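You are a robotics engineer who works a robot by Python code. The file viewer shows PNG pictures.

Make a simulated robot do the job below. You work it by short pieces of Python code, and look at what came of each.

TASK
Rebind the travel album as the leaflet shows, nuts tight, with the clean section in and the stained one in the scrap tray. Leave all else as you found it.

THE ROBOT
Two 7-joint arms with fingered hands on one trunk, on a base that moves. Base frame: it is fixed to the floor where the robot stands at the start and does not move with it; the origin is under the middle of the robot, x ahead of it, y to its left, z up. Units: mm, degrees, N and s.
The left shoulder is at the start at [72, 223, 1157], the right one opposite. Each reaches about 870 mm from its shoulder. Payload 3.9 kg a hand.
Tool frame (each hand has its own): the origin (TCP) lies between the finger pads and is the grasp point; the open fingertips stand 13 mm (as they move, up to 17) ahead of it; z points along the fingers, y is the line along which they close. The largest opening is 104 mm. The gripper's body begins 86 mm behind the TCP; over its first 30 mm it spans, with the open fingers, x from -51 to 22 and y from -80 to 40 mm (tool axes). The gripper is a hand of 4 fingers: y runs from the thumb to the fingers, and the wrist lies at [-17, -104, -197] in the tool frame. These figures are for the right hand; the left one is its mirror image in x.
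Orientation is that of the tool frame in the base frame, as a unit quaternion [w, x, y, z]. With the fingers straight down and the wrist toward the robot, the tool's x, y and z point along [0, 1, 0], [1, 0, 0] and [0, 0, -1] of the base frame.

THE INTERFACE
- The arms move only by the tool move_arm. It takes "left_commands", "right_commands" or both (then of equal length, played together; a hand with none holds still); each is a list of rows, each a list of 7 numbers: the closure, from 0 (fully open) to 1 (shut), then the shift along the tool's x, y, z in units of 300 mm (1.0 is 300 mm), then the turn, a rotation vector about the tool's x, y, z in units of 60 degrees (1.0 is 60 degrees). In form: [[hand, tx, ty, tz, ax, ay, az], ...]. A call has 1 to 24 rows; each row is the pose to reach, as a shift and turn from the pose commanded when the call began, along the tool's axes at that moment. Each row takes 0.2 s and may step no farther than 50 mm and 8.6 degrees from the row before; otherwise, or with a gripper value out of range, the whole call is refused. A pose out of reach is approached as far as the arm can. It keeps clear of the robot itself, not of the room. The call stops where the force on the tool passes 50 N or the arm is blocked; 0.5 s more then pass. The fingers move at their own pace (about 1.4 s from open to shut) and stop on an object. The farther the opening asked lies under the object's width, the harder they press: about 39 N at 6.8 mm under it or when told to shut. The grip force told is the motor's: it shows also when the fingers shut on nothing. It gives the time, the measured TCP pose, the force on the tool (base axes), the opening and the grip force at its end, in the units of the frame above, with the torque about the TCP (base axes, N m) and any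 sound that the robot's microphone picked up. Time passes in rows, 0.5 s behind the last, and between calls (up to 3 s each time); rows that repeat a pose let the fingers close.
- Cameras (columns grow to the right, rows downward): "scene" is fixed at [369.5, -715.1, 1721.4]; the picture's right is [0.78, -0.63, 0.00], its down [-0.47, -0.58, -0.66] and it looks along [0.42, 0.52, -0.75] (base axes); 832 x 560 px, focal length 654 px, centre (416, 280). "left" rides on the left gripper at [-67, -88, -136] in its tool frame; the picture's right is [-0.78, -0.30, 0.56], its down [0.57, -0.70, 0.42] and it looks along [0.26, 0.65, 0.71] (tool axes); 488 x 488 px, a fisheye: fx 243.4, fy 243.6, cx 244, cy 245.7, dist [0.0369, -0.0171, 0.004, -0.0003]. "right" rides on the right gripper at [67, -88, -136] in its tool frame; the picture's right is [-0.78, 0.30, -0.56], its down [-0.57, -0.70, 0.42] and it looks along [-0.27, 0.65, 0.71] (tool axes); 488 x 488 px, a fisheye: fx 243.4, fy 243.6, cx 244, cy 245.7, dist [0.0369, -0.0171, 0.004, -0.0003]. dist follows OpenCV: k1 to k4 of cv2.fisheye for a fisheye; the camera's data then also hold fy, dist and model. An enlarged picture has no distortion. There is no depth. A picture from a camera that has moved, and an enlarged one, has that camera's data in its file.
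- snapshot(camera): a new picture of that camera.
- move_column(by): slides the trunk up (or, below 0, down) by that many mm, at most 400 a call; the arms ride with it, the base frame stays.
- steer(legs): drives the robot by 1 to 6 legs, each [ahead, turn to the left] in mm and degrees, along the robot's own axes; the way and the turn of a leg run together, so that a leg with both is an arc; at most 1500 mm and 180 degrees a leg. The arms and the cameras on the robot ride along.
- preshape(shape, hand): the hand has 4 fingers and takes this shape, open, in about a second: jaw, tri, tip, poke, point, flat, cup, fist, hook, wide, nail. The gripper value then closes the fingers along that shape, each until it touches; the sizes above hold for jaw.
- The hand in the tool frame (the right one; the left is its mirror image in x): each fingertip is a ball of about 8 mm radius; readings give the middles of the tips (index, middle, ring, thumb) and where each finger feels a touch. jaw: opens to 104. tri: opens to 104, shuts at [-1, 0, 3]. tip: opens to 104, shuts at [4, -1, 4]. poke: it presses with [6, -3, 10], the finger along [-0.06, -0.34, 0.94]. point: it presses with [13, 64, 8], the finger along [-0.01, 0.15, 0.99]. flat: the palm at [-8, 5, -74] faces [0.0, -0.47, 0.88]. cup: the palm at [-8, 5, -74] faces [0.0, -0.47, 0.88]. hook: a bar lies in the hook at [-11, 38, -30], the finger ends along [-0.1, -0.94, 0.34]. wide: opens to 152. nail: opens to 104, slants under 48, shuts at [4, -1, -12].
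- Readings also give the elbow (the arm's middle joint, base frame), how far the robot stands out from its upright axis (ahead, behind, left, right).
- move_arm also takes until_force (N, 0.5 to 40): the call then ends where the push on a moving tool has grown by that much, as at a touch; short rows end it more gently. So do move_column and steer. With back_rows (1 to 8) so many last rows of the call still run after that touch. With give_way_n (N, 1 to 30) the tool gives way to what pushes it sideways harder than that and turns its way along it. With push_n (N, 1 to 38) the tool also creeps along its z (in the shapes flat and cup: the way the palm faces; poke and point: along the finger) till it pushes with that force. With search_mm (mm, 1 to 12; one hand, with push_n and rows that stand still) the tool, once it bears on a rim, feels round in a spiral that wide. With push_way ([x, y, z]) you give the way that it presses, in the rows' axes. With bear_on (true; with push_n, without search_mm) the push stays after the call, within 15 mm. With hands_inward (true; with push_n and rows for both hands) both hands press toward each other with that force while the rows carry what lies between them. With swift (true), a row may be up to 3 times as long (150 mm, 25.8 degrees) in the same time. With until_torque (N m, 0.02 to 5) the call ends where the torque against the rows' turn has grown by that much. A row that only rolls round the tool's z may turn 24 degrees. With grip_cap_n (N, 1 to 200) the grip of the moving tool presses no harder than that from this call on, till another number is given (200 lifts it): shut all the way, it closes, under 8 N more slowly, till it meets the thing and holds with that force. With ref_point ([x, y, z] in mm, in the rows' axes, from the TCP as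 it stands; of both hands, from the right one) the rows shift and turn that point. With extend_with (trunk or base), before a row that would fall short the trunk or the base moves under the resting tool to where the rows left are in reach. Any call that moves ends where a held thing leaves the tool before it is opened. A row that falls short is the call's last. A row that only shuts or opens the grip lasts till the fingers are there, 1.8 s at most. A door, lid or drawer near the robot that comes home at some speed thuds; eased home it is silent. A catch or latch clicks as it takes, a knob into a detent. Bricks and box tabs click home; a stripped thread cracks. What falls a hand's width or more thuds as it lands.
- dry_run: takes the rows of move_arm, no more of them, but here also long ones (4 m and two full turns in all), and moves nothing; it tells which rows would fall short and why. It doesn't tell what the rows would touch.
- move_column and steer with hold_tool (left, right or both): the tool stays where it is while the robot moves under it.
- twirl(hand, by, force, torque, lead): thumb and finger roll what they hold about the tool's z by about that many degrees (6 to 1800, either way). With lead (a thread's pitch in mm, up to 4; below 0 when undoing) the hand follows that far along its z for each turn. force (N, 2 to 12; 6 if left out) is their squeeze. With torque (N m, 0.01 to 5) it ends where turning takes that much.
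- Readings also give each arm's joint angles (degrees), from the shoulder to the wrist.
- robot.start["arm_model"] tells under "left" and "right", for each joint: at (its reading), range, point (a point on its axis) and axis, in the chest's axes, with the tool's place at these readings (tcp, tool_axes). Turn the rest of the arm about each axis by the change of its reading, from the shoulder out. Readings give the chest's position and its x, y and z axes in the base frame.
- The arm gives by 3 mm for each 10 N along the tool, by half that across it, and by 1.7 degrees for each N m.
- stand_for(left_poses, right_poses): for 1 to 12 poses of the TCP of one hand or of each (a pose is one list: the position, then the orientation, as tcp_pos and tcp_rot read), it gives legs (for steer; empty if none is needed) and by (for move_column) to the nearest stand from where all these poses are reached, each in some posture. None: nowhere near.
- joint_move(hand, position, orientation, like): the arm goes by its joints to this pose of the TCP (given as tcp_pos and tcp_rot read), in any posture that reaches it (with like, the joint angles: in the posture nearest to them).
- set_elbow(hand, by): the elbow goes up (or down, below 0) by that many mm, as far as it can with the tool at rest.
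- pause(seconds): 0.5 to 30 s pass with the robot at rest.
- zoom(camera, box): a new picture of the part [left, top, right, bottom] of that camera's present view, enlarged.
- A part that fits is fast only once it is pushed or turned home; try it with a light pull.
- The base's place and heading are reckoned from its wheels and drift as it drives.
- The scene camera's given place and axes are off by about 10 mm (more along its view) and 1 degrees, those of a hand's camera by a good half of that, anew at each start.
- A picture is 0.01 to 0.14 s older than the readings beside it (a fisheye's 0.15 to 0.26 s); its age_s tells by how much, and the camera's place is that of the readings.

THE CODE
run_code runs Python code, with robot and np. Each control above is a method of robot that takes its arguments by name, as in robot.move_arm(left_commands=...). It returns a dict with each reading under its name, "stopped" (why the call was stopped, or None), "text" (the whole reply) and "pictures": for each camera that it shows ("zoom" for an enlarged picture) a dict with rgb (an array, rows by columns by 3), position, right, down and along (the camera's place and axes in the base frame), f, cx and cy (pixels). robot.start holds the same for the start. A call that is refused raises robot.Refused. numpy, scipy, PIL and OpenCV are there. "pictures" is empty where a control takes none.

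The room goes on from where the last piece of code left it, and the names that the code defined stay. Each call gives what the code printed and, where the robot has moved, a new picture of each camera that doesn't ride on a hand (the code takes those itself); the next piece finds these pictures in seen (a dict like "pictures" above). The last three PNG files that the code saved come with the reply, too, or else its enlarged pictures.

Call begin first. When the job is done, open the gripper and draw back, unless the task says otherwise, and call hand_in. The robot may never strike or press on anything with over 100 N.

Request:
begin()

```text
The code runs in /workdir/runs/start0.
t: 0.0
left_tcp_pos: [447.3, 286.1, 967.7]
left_tcp_rot: [-0.001, 0.708, 0.706, 0.0]
left_wrist_force: [0.1, 0.4, -0.2]
left_wrist_torque: [-0.01, 0.01, 0.03]
left_grip_width: 103.6
left_grip_force: 0.1
left_shape: jaw
left_fingertips: [[-12.0, 59.0, 2.3], [10.5, 59.4, 4.3], [35.0, 60.1, 0.1], [-0.3, -60.3, 0.5]]
left_joint angles: [5.2, 20.0, 3.7, 143.7, 19.2, -110.1, 15.7]
left_elbow: [126.6, 323.9, 889.9]
right_tcp_pos: [491.2, -115.8, 982.8]
right_tcp_rot: [0.0, 0.707, 0.707, 0.0]
right_wrist_force: [-0.2, -0.2, -0.3]
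right_wrist_torque: [-0.01, -0.03, -0.02]
right_grip_width: 103.6
right_grip_force: 0.0
right_shape: jaw
right_fingertips: [[11.9, 58.8, 2.9], [-11.1, 60.2, 4.0], [-35.0, 58.8, 0.1], [0.1, -60.3, 1.0]]
right_joint angles: [20.4, -2.6, -21.0, 128.9, -12.1, -114.0, 20.0]
right_elbow: [197.3, -194.8, 894.0]
trunk travel left (down, up): [-610.0, 330.0]
robot x, y, heading: [1.6, -0.5, -0.0]
stands out: [569.0, 235.0, 388.0, 286.0]
chest position: [0.4, -0.6, 1157.9]
chest axes: [[1.0, 0.0, -0.0001], [0.0, 1.0, -0.0001], [0.0001, 0.0001, 1.0]]
at 0 s; pictures: scene
```

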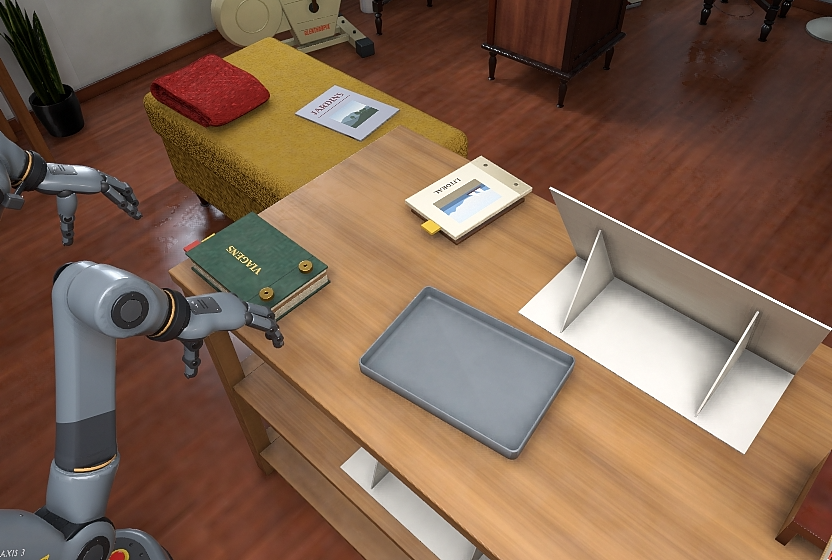

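```python
from PIL import Image
import json
def save(p,name): Image.fromarray(p['rgb']).save(name)
print(robot.start.keys())
print(robot.start['arm_model'])
for c in ['left','right']:
    r=robot.snapshot(camera=c); p=r['pictures'][c]; save(p,c+'.png'); print({k:v for k,v in p.items() if k!='rgb'})
r=robot.zoom(camera='scene',box=[170,190,350,330]); save(r['pictures']['zoom'],'z.png'); print({k:v for k,v in r['pictures']['zoom'].items() if k!='rgb'})
print({k:v for k,v in robot.start['pictures']['scene'].items() if k!='rgb'})
```

```text
dict_keys(['stopped', 'text', 't', 'left_tcp_pos', 'left_tcp_rot', 'left_wrist_force', 'left_wrist_torque', 'left_grip_width', 'left_grip_force', 'left_shape', 'left_fingertips', 'left_joint angles', 'left_elbow', 'right_tcp_pos', 'right_tcp_rot', 'right_wrist_force', 'right_wrist_torque', 'right_grip_width', 'right_grip_force', 'right_shape', 'right_fingertips', 'right_joint angles', 'right_elbow', 'trunk travel left (down, up)', 'robot x, y, heading', 'stands out', 'chest position', 'chest axes', 'pictures', 'arm_model'])
{'left': {'at': [5.17, 19.97, 3.74, 143.74, 19.23, -110.12, 15.68], 'range': [[-66.0, 170.0], [-23.0, 147.0], [-147.0, 147.0], [2.0, 144.0], [-164.0, 164.0], [-115.0, 115.0], [-172.0, 172.0]], 'point': [[69.8, 153.5, 0.1], [71.7, 222.9, 0.2], [79.5, 252.5, -81.0], [127.4, 322.4, -267.2], [209.0, 301.5, -191.8], [341.6, 302.0, 7.9], [374.7, 302.0, -36.0]], 'axis': [[0.0, -0.9553, -0.2956], [0.9959, -0.0266, 0.0862], [-0.0901, -0.3404, 0.936], [0.0694, -0.9396, -0.335], [-0.5149, 0.2539, -0.8188], [-0.2159, -0.9628, -0.1627], [-0.6019, 0.0, 0.7986]], 'slides': [False, False, False, False, False, False, False], 'tcp': [446.1, 285.2, -188.6], 'tool_axes': [[0.0001, 1.0, 0.0001], [1.0, -0.0001, 0.0001], [0.0001, 0.0001, -1.0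]]}, 'right': {'at': [20.42, -2.56, -21.02, 128.94, -12.09, -113.98, 20.02], 'range': [[-66.0, 170.0], [-23.0, 147.0], [-147.0, 147.0], [2.0, 144.0], [-164.0, 164.0], [-115.0, 115.0], [-172.0, 172.0]], 'point': [[69.8, -153.6, 0.1], [77.0, -222.8, 1.3], [105.5, -217.3, -80.5], [196.8, -191.3, -261.7], [268.1, -147.3, -185.8], [387.1, -132.6, 21.9], [420.2, -132.6, -22.1]], 'axis': [[0.0, -0.9554, 0.2955], [-0.9371, -0.1031, -0.3334], [0.3284, 0.0623, -0.9425], [0.4462, -0.8897, 0.0967], [0.4411, 0.3126, 0.8413], [0.2733, -0.9396, 0.2059], [0.6018, 0.0, -0.7986]], 'slides': [False, False, False, False, False, False, False], 'tcp': [491.6, -115.8, -174.7], 'tool_axes': [[0.0001, 1.0, 0.0001], [1.0, -0.0001, 0.0], [0.0, 0.0001, -1.0]]}}
{'position': array([ 356.9,  216.5, 1105.9]), 'right': array([-0.2965, -0.7755, -0.5574]), 'down': array([-0.7013,  0.573 , -0.4241]), 'along': array([ 0.6482,  0.2652, -0.7137]), 'f': 243.4, 'cx': 244.0, 'cy': 245.7, 'fy': 243.6, 'dist': array([ 0.0369, -0.0171,  0.004 , -0.0003]), 'model': 'fisheye', 'age_s': 0.231}
{'position': array([ 404.4,  -46.7, 1117.6]), 'right': array([ 0.296 , -0.7759,  0.5571]), 'down': array([-0.7006, -0.5728, -0.4256]), 'along': array([ 0.6493, -0.2643, -0.7132]), 'f': 243.4, 'cx': 244.0, 'cy': 245.7, 'fy': 243.6, 'dist': array([ 0.0369, -0.0171,  0.004 , -0.0003]), 'model': 'fisheye', 'age_s': 0.197}
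{'position': array([ 369.5, -715.1, 1721.4]), 'right': array([ 0.7791, -0.6269,  0.    ]), 'down': array([-0.4684, -0.5821, -0.6646]), 'along': array([ 0.4167,  0.5178, -0.7472]), 'f': 2614.3, 'cx': 1040.0, 'cy': 360.0, 'age_s': 0.115}
{'position': array([ 369.5, -715.1, 1721.4]), 'right': array([ 0.7791, -0.6269,  0.    ]), 'down': array([-0.4684, -0.5821, -0.6646]), 'along': array([ 0.4167,  0.5178, -0.7472]), 'f': 653.6, 'cx': 416.0, 'cy': 280.0, 'age_s': 0.115}
at 0 s; pictures: left.png, right.png, z.png
```

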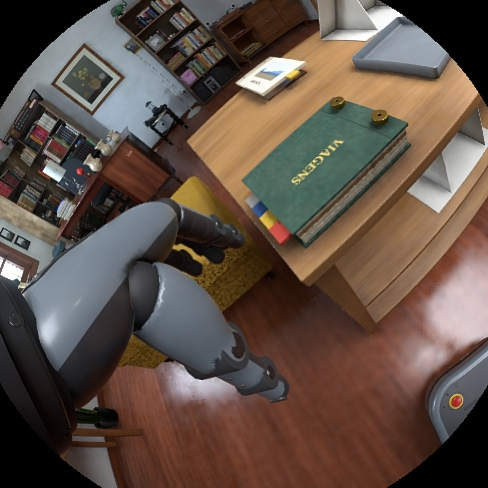

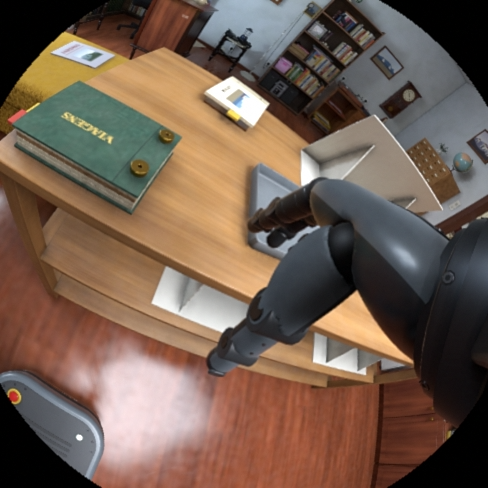

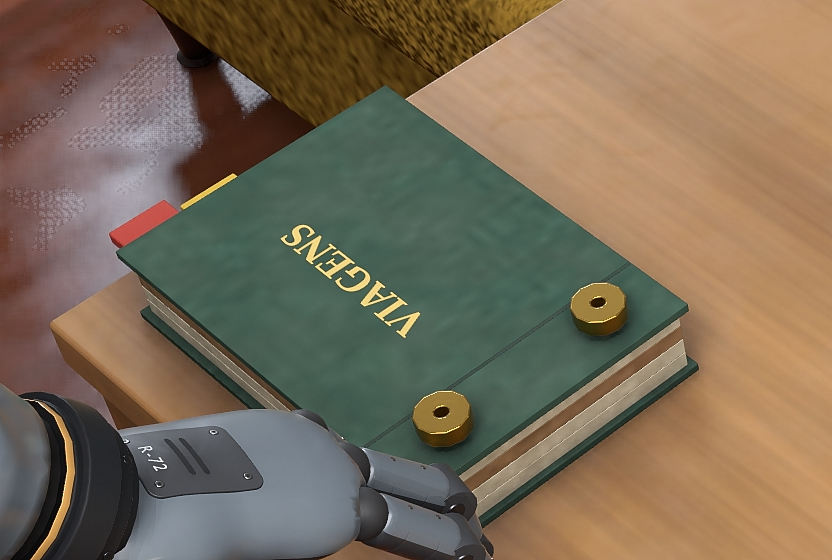

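```python
r=robot.zoom(camera='scene',box=[390,140,550,260]); save(r['pictures']['zoom'],'z1.png')
r=robot.zoom(camera='scene',box=[500,170,832,470]); save(r['pictures']['zoom'],'z2.png')
r=robot.zoom(camera='left',box=[220,80,430,260]); save(r['pictures']['zoom'],'z3.png')
```

```text
at 0 s; pictures: z1.png, z2.png, z3.png
```

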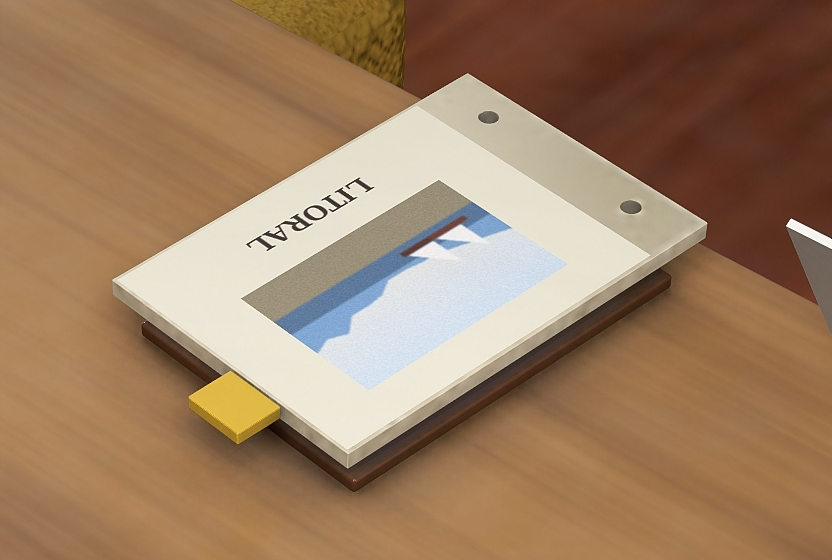

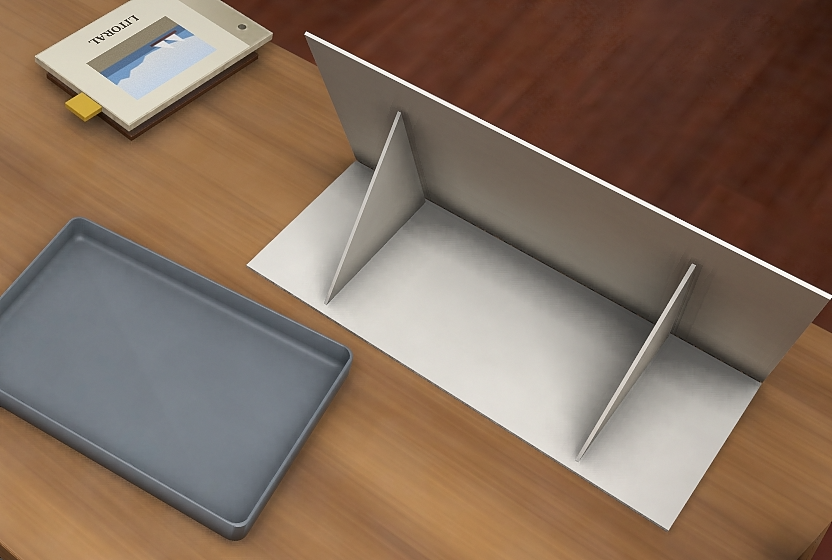

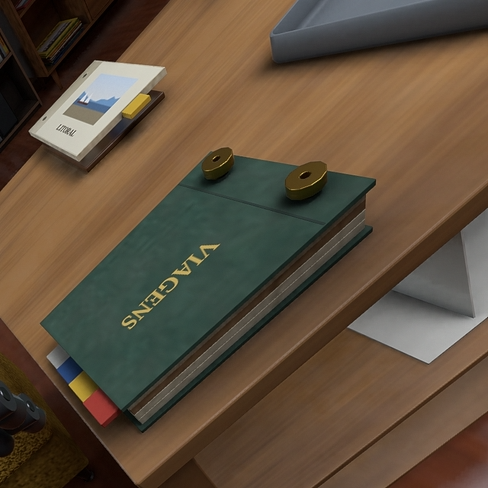

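```python
import cv2
from scipy.spatial.transform import Rotation as Rot
def ray(p,u,v):
    if p.get('model')=='fisheye':
        K=np.array([[p['f'],0,p['cx']],[0,p['fy'],p['cy']],[0,0,1]])
        x,y=cv2.fisheye.undistortPoints(np.array([[[u,v]]],float),K,np.array(p['dist'],float))[0,0]
    else:
        x=(u-p['cx'])/p['f']; y=(v-p['cy'])/p['f']
    d=x*np.array(p['right'])+y*np.array(p['down'])+np.array(p['along'])
    return np.array(p['position'],float), d/np.linalg.norm(d)
def onz(p,u,v,z):
    o,d=ray(p,u,v); return o+d*(z-o[2])/d[2]
def tri(obs):
    A=np.zeros((3,3)); b=np.zeros(3); rs=[ray(*o) for o in obs]
    for o,d in rs:
        M=np.eye(3)-np.outer(d,d); A+=M; b+=M@o
    X=np.linalg.solve(A,b)
    return X,[float(np.linalg.norm(np.cross(X-o,d))) for o,d in rs]
def proj(p,X):
    d=np.array(X,float)-p['position']; x,y,z=d@p['right'],d@p['down'],d@p['along']
    if p.get('model')=='fisheye':
        r=np.hypot(x,y); th=np.arctan2(r,z); k=p['dist']
        td=th*(1+k[0]*th**2+k[1]*th**4+k[2]*th**6+k[3]*th**8)
        return np.array([p['cx']+p['f']*td*x/r,p['cy']+p['fy']*td*y/r])
    return np.array([p['cx']+p['f']*x/z,p['cy']+p['f']*y/z])
np.set_printoptions(precision=1,suppress=True)
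S=robot.start['pictures']['scene']
L=robot.snapshot(camera='left')['pictures']['left']; R=robot.snapshot(camera='right')['pictures']['right']
print('nut near',tri([(S,265.5,293),(L,380,115),(R,140,166)]))
print('nut far',tri([(S,304.5,265.5),(L,338,101),(R,167,134)]))
print('table corner near-left',tri([(S,168,269),(L,306,281)]))
print('table corner far-left',tri([(S,401,125),(L,187,142),(R,164,48)]))
print('clean tab',tri([(S,431,227),(R,234,115)]))
for n,(u,v) in dict(c1=(168,269),c2=(401,125),e1=(440,530),e2=(545,200),st1=(519,313),st2=(744,453),st3=(794,376),st4=(577,256),tr1=(428,287),tr2=(575,358),tr3=(515,456),tr4=(360,364)).items():
    print(n,onz(S,u,v,750))
```

```text
nut near (array([627.2,  30.8, 866.5]), [10.997417638118518, 5.8415243355396225, 15.284775585275868])
nut far (array([716.3,  44.5, 867.7]), [12.360653219080218, 3.6898501615890935, 15.189188527546902])
table corner near-left (array([532.3, 272.3, 768.5]), [4.560245959175048, 4.560245959175095])
table corner far-left (array([1182.3,  366.4,  800.8]), [23.116360155406863, 8.872726347780656, 14.495059938341177])
clean tab (array([982.3,   3.9, 837.3]), [13.81514929594848, 13.815149295948586])
c1 [539.7 295.2 750. ]
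c2 [1209.6  389.2  750. ]
e1 [ 627.7 -451.1  750. ]
e2 [1285.4  -36.3  750. ]
st1 [1011.3 -230.3  750. ]
st2 [1089.  -663.4  750. ]
st3 [1287.6 -634.9  750. ]
st4 [1210.6 -198.   750. ]
tr1 [918.1 -71.1 750. ]
tr2 [1016.3 -367.4  750. ]
tr3 [ 798. -436.  750.]
tr4 [ 707.5 -135.6  750. ]
at 0 s; pictures: none, as the robot has not moved
```

```python
r=robot.zoom(camera='right',box=[120,220,420,420]); save(r['pictures']['zoom'],'z1.png')
r=robot.zoom(camera='scene',box=[416,0,832,280]); save(r['pictures']['zoom'],'z2.png')
r=robot.zoom(camera='scene',box=[560,380,832,560]); save(r['pictures']['zoom'],'z3.png')
```

```text
at 0 s; pictures: z1.png, z2.png, z3.png
```

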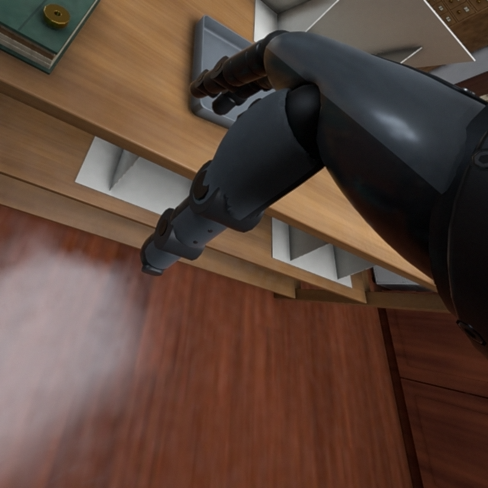

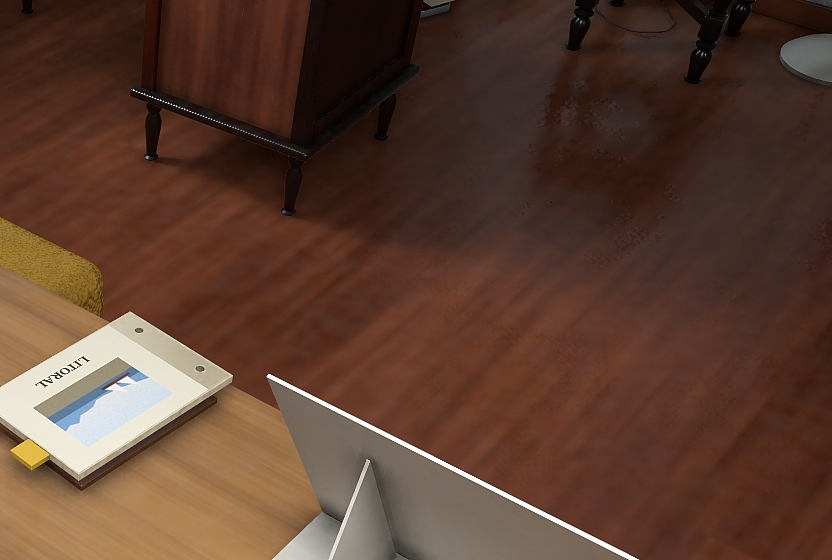

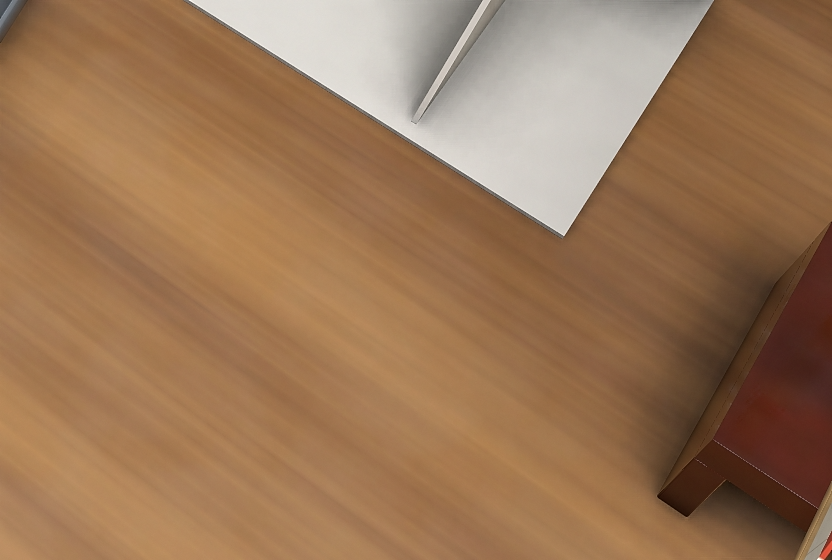

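```python
ST=dict(robot.start); GR={'left':0.0,'right':0.0}
def upd(r):
    for k,v in r.items():
        if k!='pictures': ST[k]=v
    return r
def q2R(q): return Rot.from_quat([q[1],q[2],q[3],q[0]]).as_matrix()
def R2q(M):
    q=Rot.from_matrix(M).as_quat(); return [float(q[3]),float(q[0]),float(q[1]),float(q[2])]
def pose(h): return np.array(ST[h+'_tcp_pos'],float), q2R(ST[h+'_tcp_rot'])
def rv(v): return Rot.from_rotvec(np.radians(np.array(v,float))).as_matrix()
RD=np.array([[0,1,0],[1,0,0],[0,0,-1.]]).T
def brief(h,r=None):
    r=r or ST
    p,M=pose(h)
    print(h,'t',ST['t'],'pos',p,'z',np.round(M[:,2],2).tolist(),'y',np.round(M[:,1],2).tolist(),'F',ST[h+'_wrist_force'],'T',ST[h+'_wrist_torque'],'w',ST[h+'_grip_width'],'gf',ST[h+'_grip_force'],'stop',ST.get('stopped'))
def mkrows(h,P=None,M=None,g=None,step=40,astep=8,n=None,hold=0):
    p0,M0=pose(h)
    P=p0 if P is None else np.array(P,float); M=M0 if M is None else M
    d=M0.T@(P-p0); w=np.degrees(Rot.from_matrix(M0.T@M).as_rotvec())
    if n is None: n=max(1,int(np.ceil(max(np.linalg.norm(d)/step,np.linalg.norm(w)/astep))))
    g=GR[h] if g is None else g
    rows=[[g]+list(d*i/n/300)+list(w*i/n/60) for i in range(1,n+1)]
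    rows+= [rows[-1]]*hold
    return [[float(x) for x in r] for r in rows]
def go(h,P=None,M=None,g=None,step=40,astep=8,hold=0,quiet=False,**kw):
    p0,M0=pose(h)
    P=p0 if P is None else np.array(P,float); M=M0 if M is None else M
    if g is not None: GR[h]=g
    while True:
        rows=mkrows(h,P,M,g,step,astep,hold=hold)
        last=len(rows)<=24
        r=upd(robot.move_arm(**{h+'_commands':rows[:24]},**kw))
        if last or r['stopped']: break
    if not quiet: brief(h)
    return r
def dry(h,P=None,M=None):
    rows=mkrows(h,P,M)
    if len(rows)>24: rows=mkrows(h,P,M,n=24)
    r=robot.dry_run(**{h+'_commands':rows}); return r['text']
def snap(c,name=None):
    r=robot.snapshot(camera=c); upd(r); p=r['pictures'][c]
    if c!='scene': p['tcp']=pose(c)
    if name: save(p,name)
    return p
def zoom(c,box,name=None):
    r=robot.zoom(camera=c,box=[int(round(b)) for b in box]); p=r['pictures']['zoom']
    if c!='scene': p['tcp']=pose(c)
    if name: save(p,name)
    return p
print(robot.snapshot(camera='left')['text'])
print(dry('left',[450,330,1250],rv([0,-45,0])@RD))
print(dry('right',[450,-330,1250],rv([0,-45,0])@RD))
```

```text
taken
left hand would fall short: row 1, 2, 3, 4, 5, 6, 7, 8 (row 1: joint 4, 6 at its end (1 is at the shoulder); short by 11.0 mm and 2.0 degrees; another posture of the arm reaches the last pose; with extend_with the robot looks for a place from which the rows are in reach)
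left fingertips at the last pose, as now bent (base frame): [[492.0, 318.0, 1290.0], [494.0, 341.0, 1290.0], [491.0, 365.0, 1293.0], [407.0, 329.0, 1208.0]]
right hand would fall short: row 4, 5, 6, 7, 8, 9 (row 4: the arm would meet the robot's body; short by 6.0 mm and 1.0 degrees; another posture of the arm reaches the last pose; with extend_with the robot looks for a place from which the rows are in reach)
right fingertips at the last pose, as now bent (base frame): [[494.0, -318.0, 1289.0], [496.0, -341.0, 1289.0], [492.0, -365.0, 1291.0], [409.0, -330.0, 1207.0]]
at 0 s; pictures: scene
```

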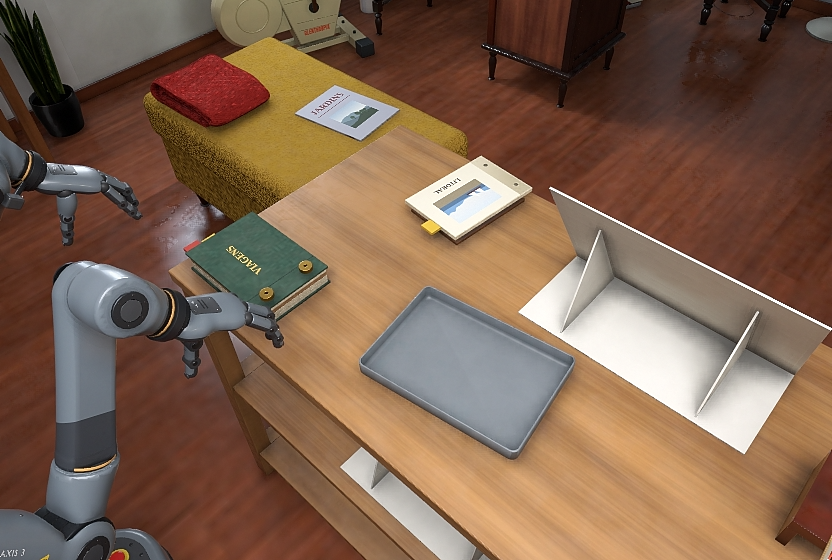

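```python
upd(robot.move_column(by=300)); brief('left'); brief('right')
L=snap('left','left.png'); R=snap('right','right.png')
```

```text
left t 4.2 pos [ 447.2  285.1 1268. ] z [-0.0, 0.0, -1.0] y [1.0, -0.0, -0.0] F [-0.8, 0.3, -0.3] T [-0.02, 0.01, 0.02] w 103.6 gf 0.0 stop None
right t 4.2 pos [ 492.6 -115.2 1281.5] z [-0.0, -0.0, -1.0] y [1.0, -0.0, -0.0] F [-0.4, -0.3, -0.3] T [0.0, 0.02, -0.02] w 103.6 gf 0.1 stop None
at 4 s; pictures: scene, left.png, right.png
```

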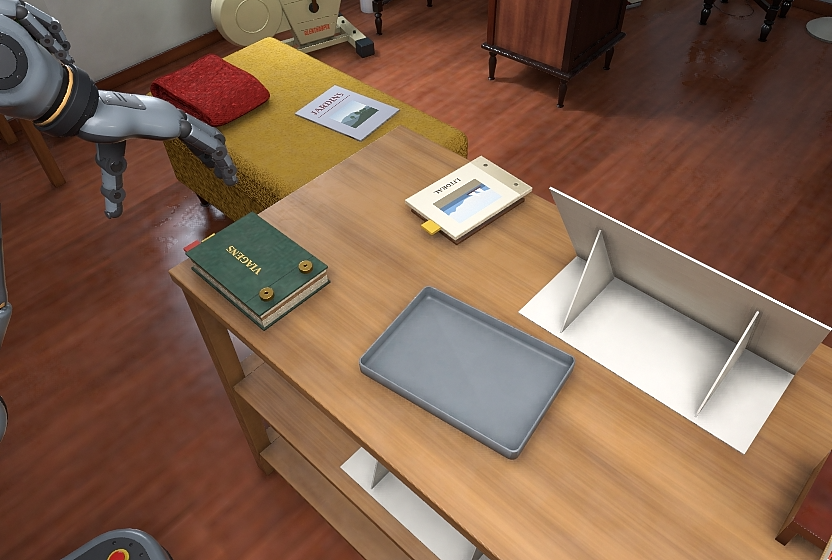

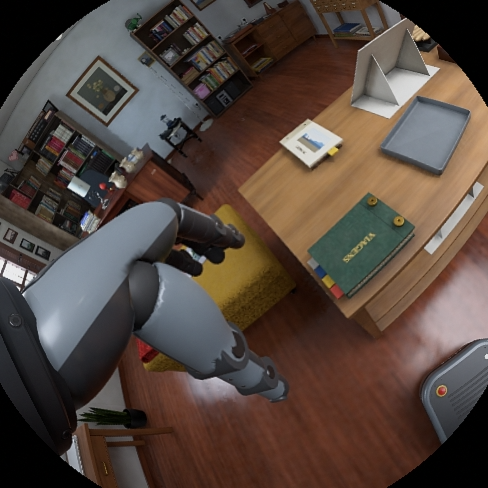

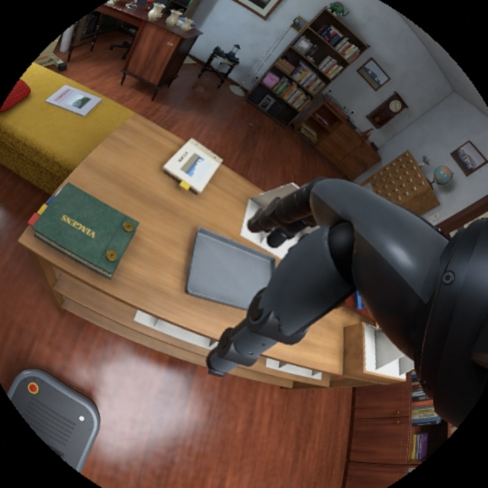

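```python
V={}
V['L0']=L;V['R0']=R
upd(robot.steer(legs=[[0,-60]])); print(ST['robot x, y, heading'],ST['stopped'],ST['stands out'])
V['L1']=snap('left','left.png'); V['R1']=snap('right','right.png')
```

```text
[0.1, -1.7, -60.9] None [569.0, 235.0, 388.0, 286.0]
at 7 s; pictures: scene, left.png, right.png
```

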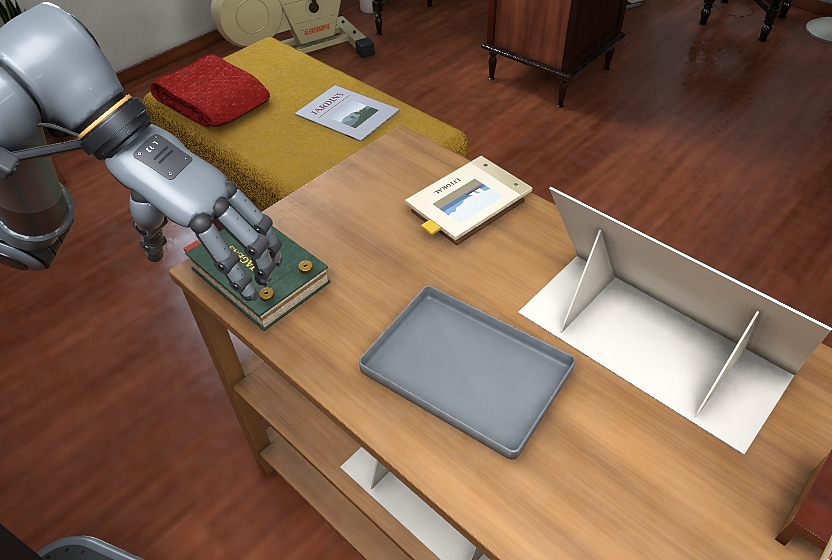

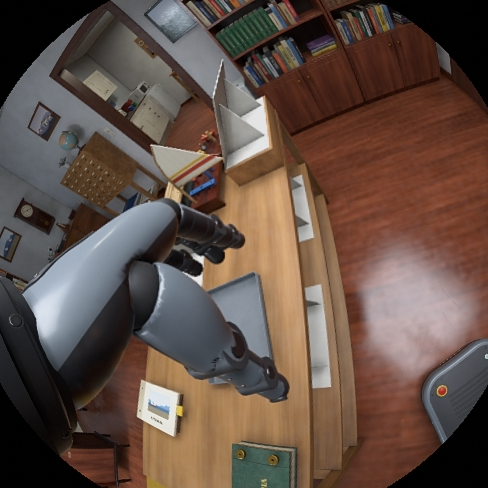

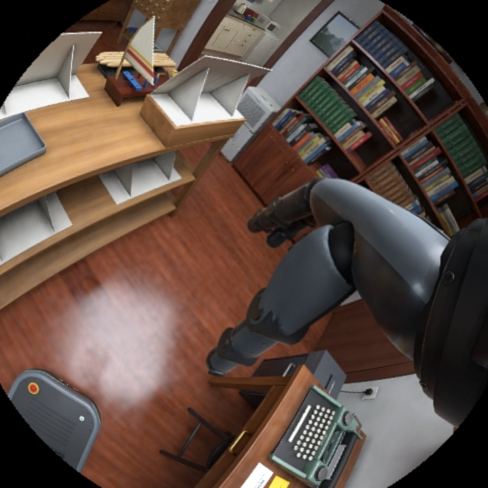

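```python
upd(robot.steer(legs=[[0,120]])); print(ST['robot x, y, heading'],ST['stopped'],ST['stands out'])
V['L2']=snap('left','left.png'); V['R2']=snap('right','right.png')
def projN(p,X):
    d=X-p['position']; x,y,z=d@p['right'],d@p['down'],d@p['along']
    if p.get('model')=='fisheye':
        r=np.hypot(x,y)+1e-9; th=np.arctan2(r,z); k=p['dist']
        td=th*(1+k[0]*th**2+k[1]*th**4+k[2]*th**6+k[3]*th**8)
        u=p['cx']+p['f']*td*x/r; v=p['cy']+p['fy']*td*y/r
        u=np.where(th<1.35,u,-1)
        return u,v
    return np.where(z>0,p['cx']+p['f']*x/z,-1),p['cy']+p['f']*y/z
def topview(p,z,xr,yr,s,grid=None,interp=cv2.INTER_CUBIC):
    xs=np.arange(xr[1],xr[0],-s); ys=np.arange(yr[1],yr[0],-s)
    X,Y=np.meshgrid(xs,ys,indexing='ij')
    u,v=projN(p,np.stack([X,Y,np.full_like(X,z,dtype=float)],-1).astype(float))
    im=cv2.remap(np.ascontiguousarray(p['rgb']),u.astype(np.float32),v.astype(np.float32),interp)
    if grid:
        for x in np.arange(np.ceil(xr[0]/grid)*grid,xr[1],grid):
            r=int(round((xr[1]-x)/s)); cv2.line(im,(0,r),(im.shape[1],r),(0,255,255),1); cv2.putText(im,str(int(x)),(2,r-2),0,0.4,(255,255,0),1)
        for y in np.arange(np.ceil(yr[0]/grid)*grid,yr[1],grid):
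            c=int(round((yr[1]-y)/s)); cv2.line(im,(c,0),(c,im.shape[0]),(0,255,255),1); cv2.putText(im,str(int(y)),(c+2,12),0,0.4,(255,255,0),1)
    return im
ims=[topview(p,0,(-1000,4000),(-3000,3000),10,500) for p in [S,V['R0'],V['R1'],V['L1'],V['R2'],V['L2']]]
Image.fromarray(np.vstack([np.hstack(ims[:3]),np.hstack(ims[3:])])).save('map.png')
```

```text
[-1.1, 1.0, 60.6] None [569.0, 235.0, 388.0, 286.0]
at 13 s; pictures: scene, left.png, right.png, map.png
```

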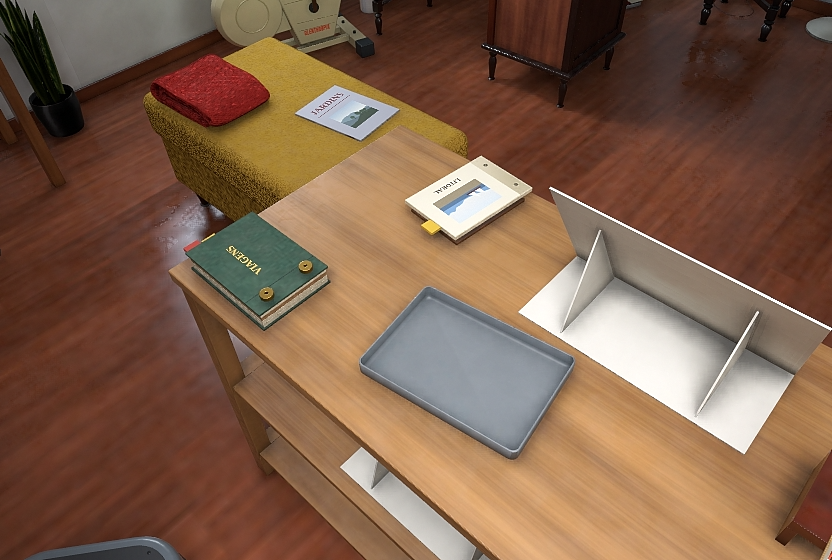

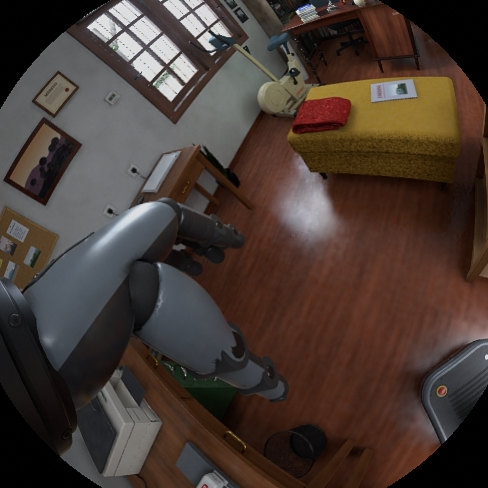

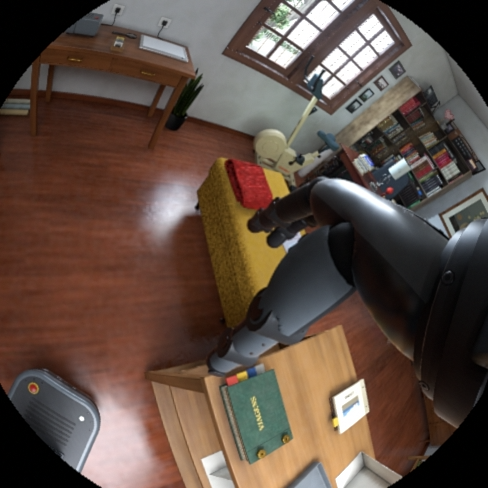

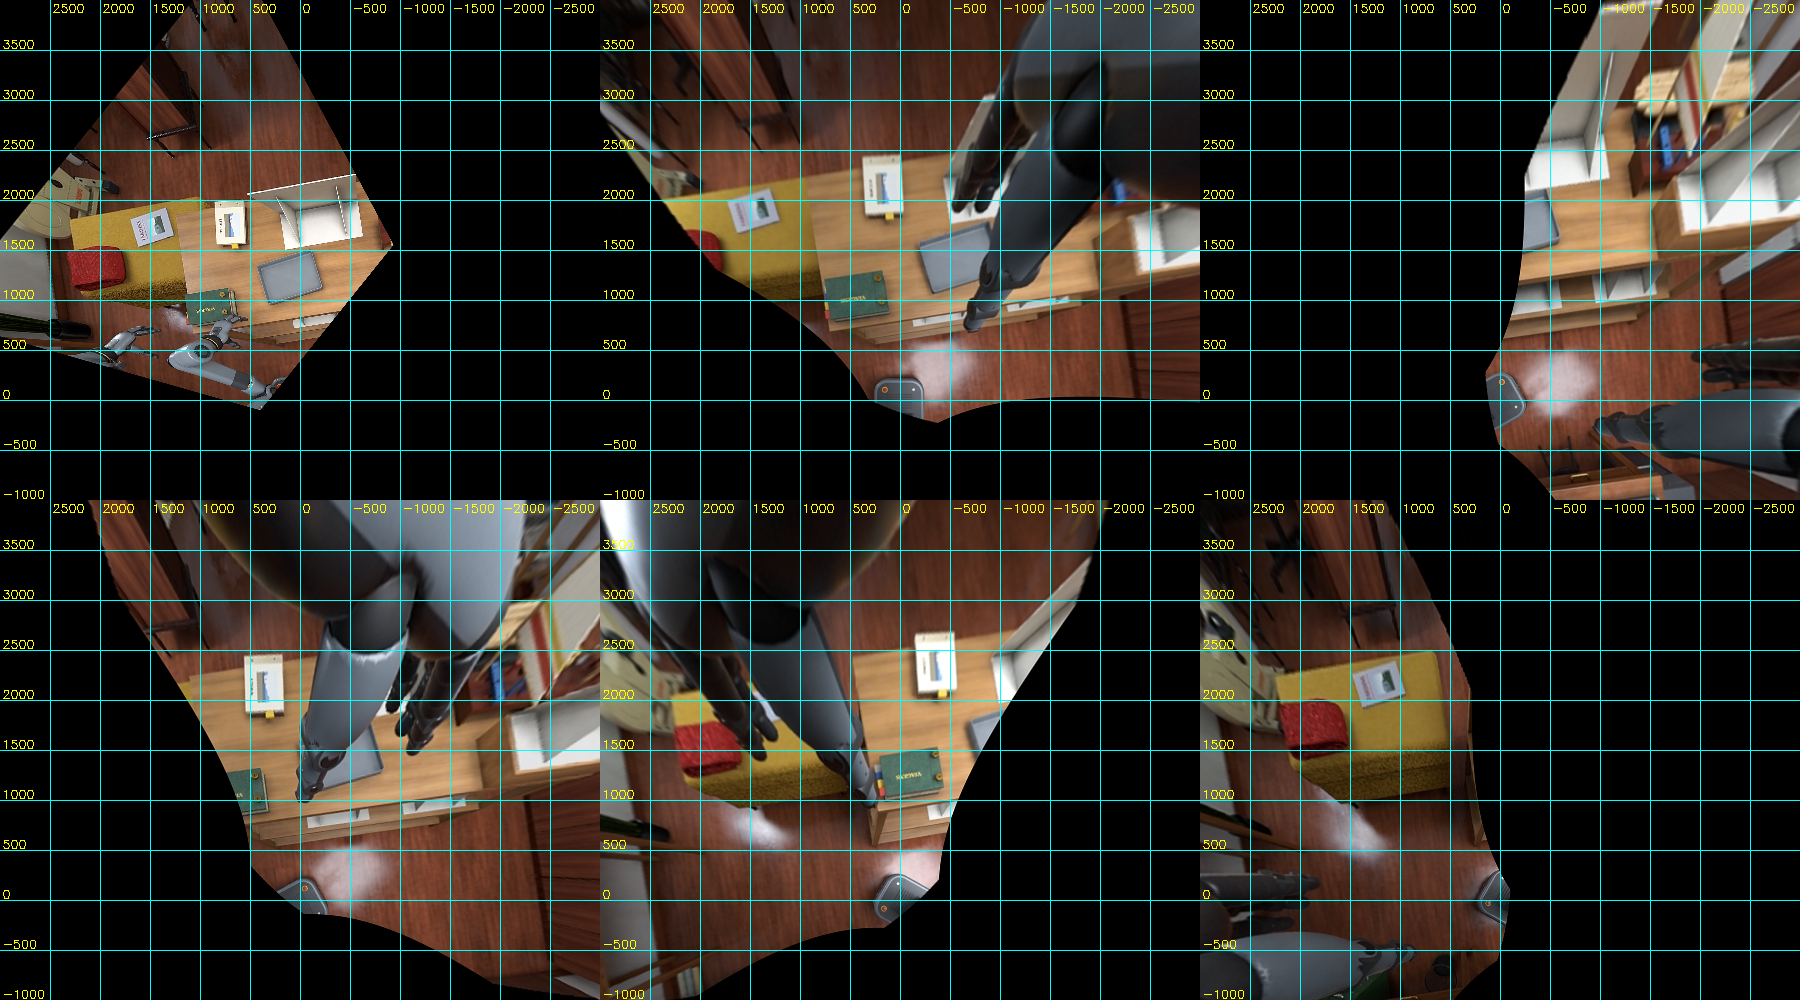

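```python
R1=V['R1'];L1=V['L1']
for n,(u,v) in dict(leg=(175,214),bk1=(232,164),bk2=(264,205),ac=(222,153),chair=(161,452),chair2=(190,409)).items(): print(n,onz(R1,u,v,0))
for n,(u,v) in dict(leg=(329,201),bk1=(292,134),bk2=(364,105),bk3=(440,78)).items(): print(n,onz(L1,u,v,0))
print('box stand corner',tri([(R1,177,127),(L1,271,148)]),tri([(R1,245,117),(L1,264,96)]))
for n,(u,v) in dict(otleg=(324,177),ot2=(452,180),tleg=(470,280)).items(): print(n,onz(V['L2'],u,v,0))
Image.fromarray(np.hstack([cv2.resize(R1['rgb'],None,fx=2,fy=2,interpolation=cv2.INTER_CUBIC),cv2.resize(L1['rgb'],None,fx=2,fy=2,interpolation=cv2.INTER_CUBIC)])).save('a.png')
```

```text
leg [  767.1 -1330.8     0. ]
bk1 [ 1120.6 -2227.1     0. ]
bk2 [  591.4 -2286.2     0. ]
ac [ 1274.8 -2194.      0. ]
chair [-465.8 -386.8    0. ]
chair2 [-370.1 -686.     0. ]
leg [  729.6 -1306.1     0. ]
bk1 [ 1032.1 -2256.7     0. ]
bk2 [  257.3 -2345.9     0. ]
bk3 [ -621.9 -2499.9     0. ]
box stand corner (array([ 680.1, -881.8,  923. ]), [4.780724920491462, 4.780724920491366]) (array([  722.2, -1259.6,   948.9]), [4.550046339375881, 4.550046339375885])
otleg [ 935.5 1443.1    0. ]
ot2 [1165.   508.4    0. ]
tleg [552.6 232.5   0. ]
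at 13 s; pictures: a.png
```

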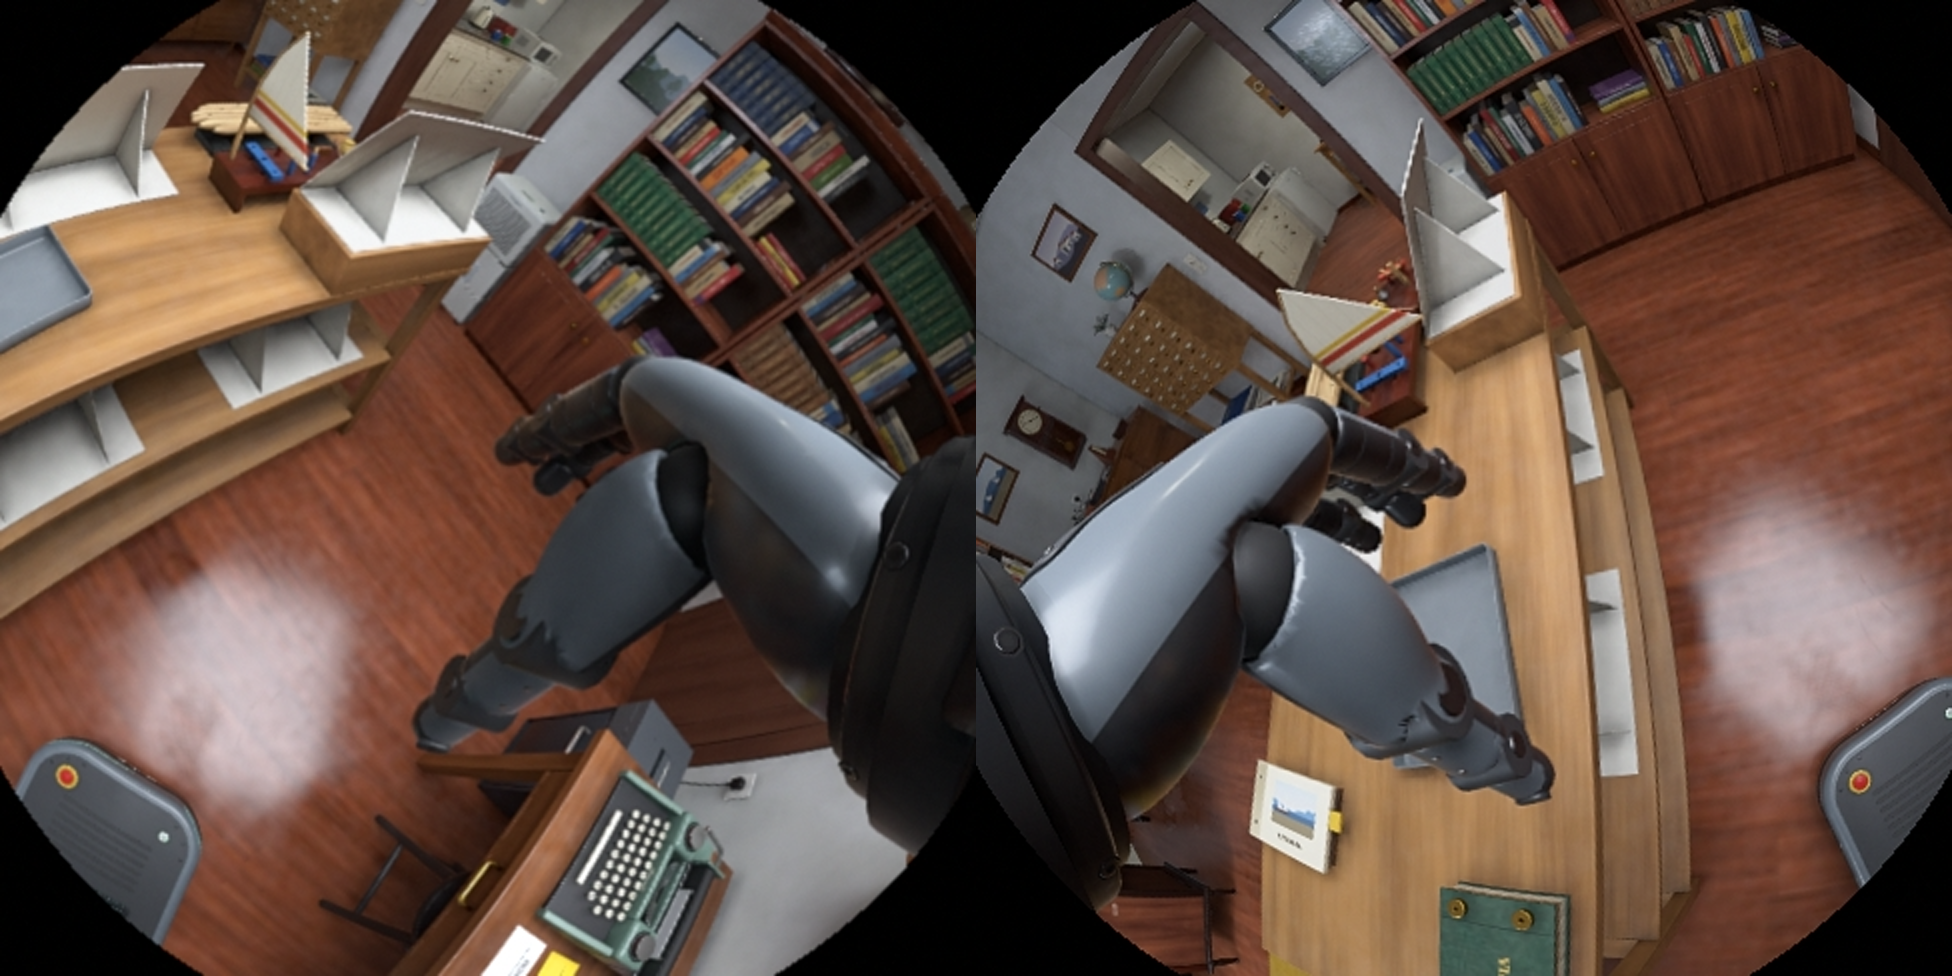

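```python
def base(): 
    x,y,h=ST['robot x, y, heading']; return np.array([x,y,0.]),rv([0,0,h])
def b2w(p):
    o,Mb=base(); return o+Mb@np.array(p,float)
def w2b(p):
    o,Mb=base(); return Mb.T@(np.array(p,float)-o)
go('left',b2w([490,170,1280]))
print(ST['stands out'])
h=ST['robot x, y, heading'][2]
upd(robot.steer(legs=[[0,98-h],[-1000,0]])); print(ST['robot x, y, heading'],ST['stopped'],ST['stands out'])
V['L3']=snap('left','left.png'); V['R3']=snap('right','right.png')
```

```text
left t 14.3 pos [  90.3  511.3 1279.8] z [-0.0, -0.0, -1.0] y [0.49, 0.87, -0.0] F [-0.2, 0.3, -0.2] T [0.01, -0.04, -0.04] w 103.6 gf 0.0 stop None
[569.0, 235.0, 362.0, 286.0]
[142.5, -996.3, 98.1] None [571.0, 236.0, 362.0, 286.0]
at 21 s; pictures: scene, left.png, right.png
```

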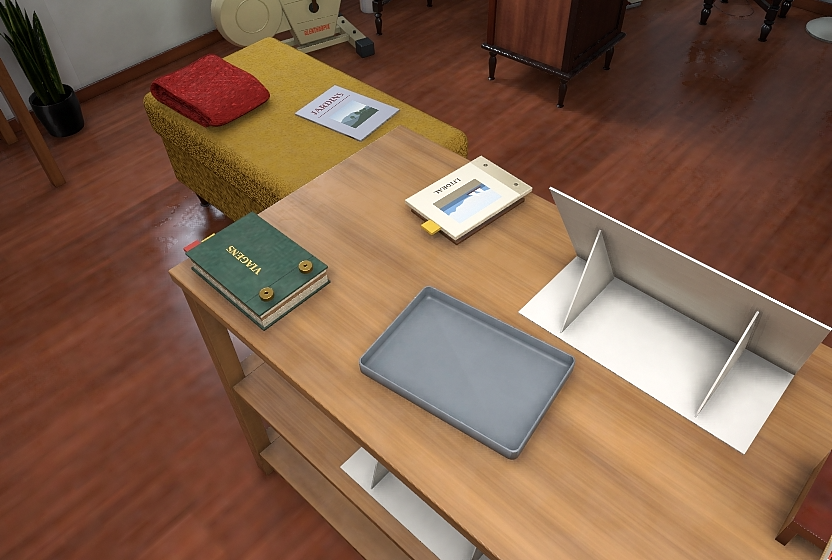

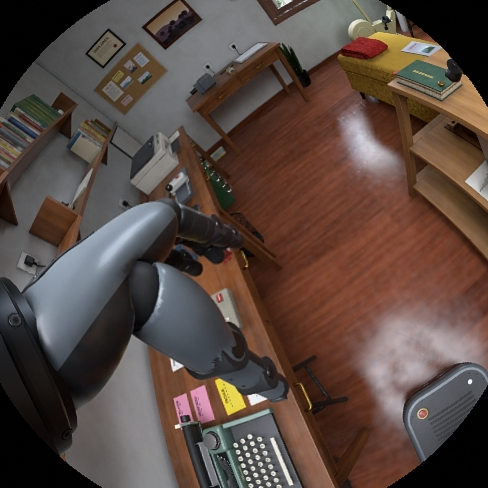

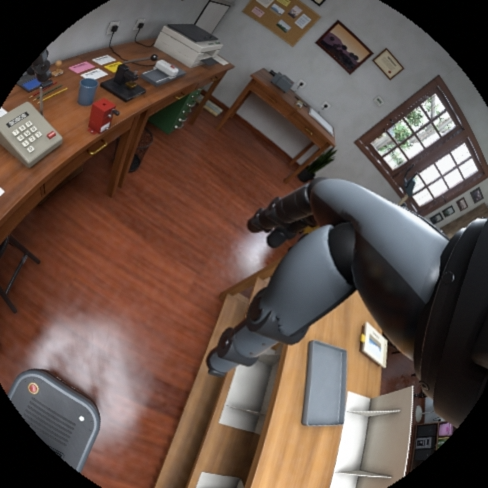

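```python
upd(robot.steer(legs=[[-850,0],[0,-91]])); print(ST['robot x, y, heading'],ST['stopped'],ST['stands out'])
V['L4']=snap('left','left.png'); V['R4']=snap('right','right.png')
ims=[topview(p,0,(0,4000),(-3200,-400),6,500) for p in [V['L4'],V['R4']]]
Image.fromarray(np.hstack(ims)).save('map.png')
```

```text
[270.1, -1838.1, 5.6] None [569.0, 235.0, 362.0, 286.0]
at 30 s; pictures: scene, left.png, right.png, map.png
```

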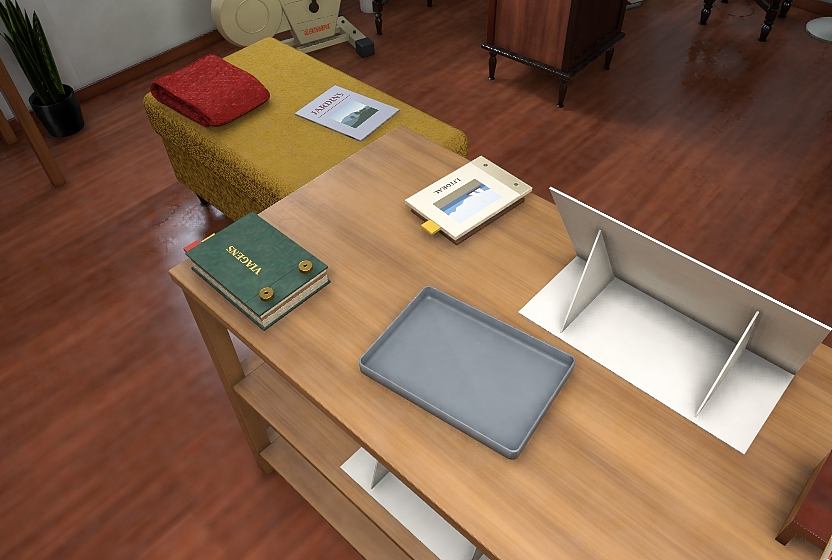

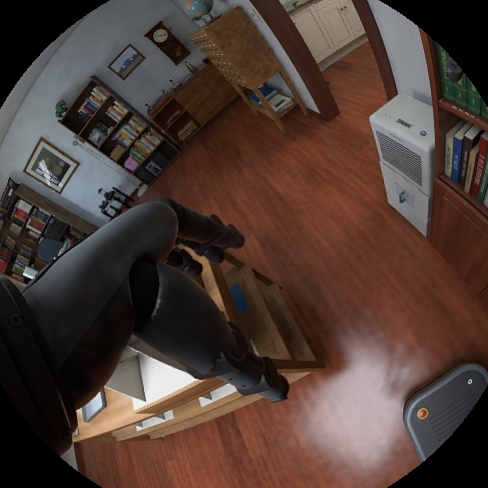

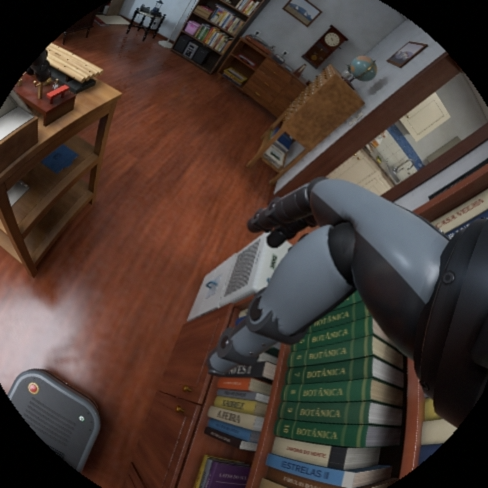

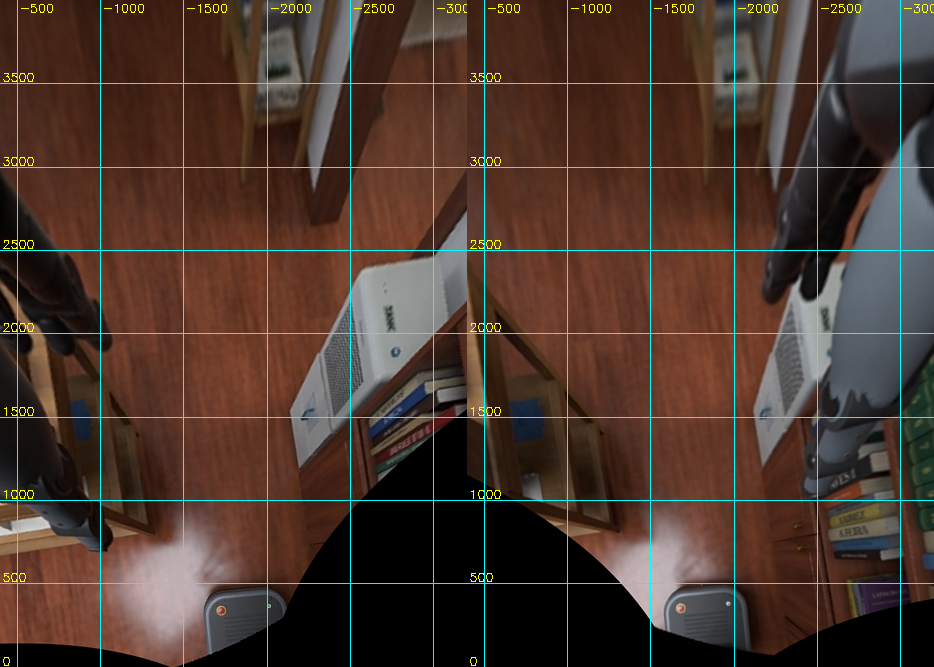

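```python
upd(robot.steer(legs=[[200,1.0],[800,0]])); print(ST['robot x, y, heading'],ST['stopped'])
if not ST['stopped']:
    upd(robot.steer(legs=[[800,0],[0,90]])); print(ST['robot x, y, heading'],ST['stopped'])
V['L5']=snap('left','left.png'); V['R5']=snap('right','right.png')
```

```text
[1274.4, -1730.3, 6.1] None
[2077.0, -1641.2, 98.6] None
at 44 s; pictures: scene, left.png, right.png
```

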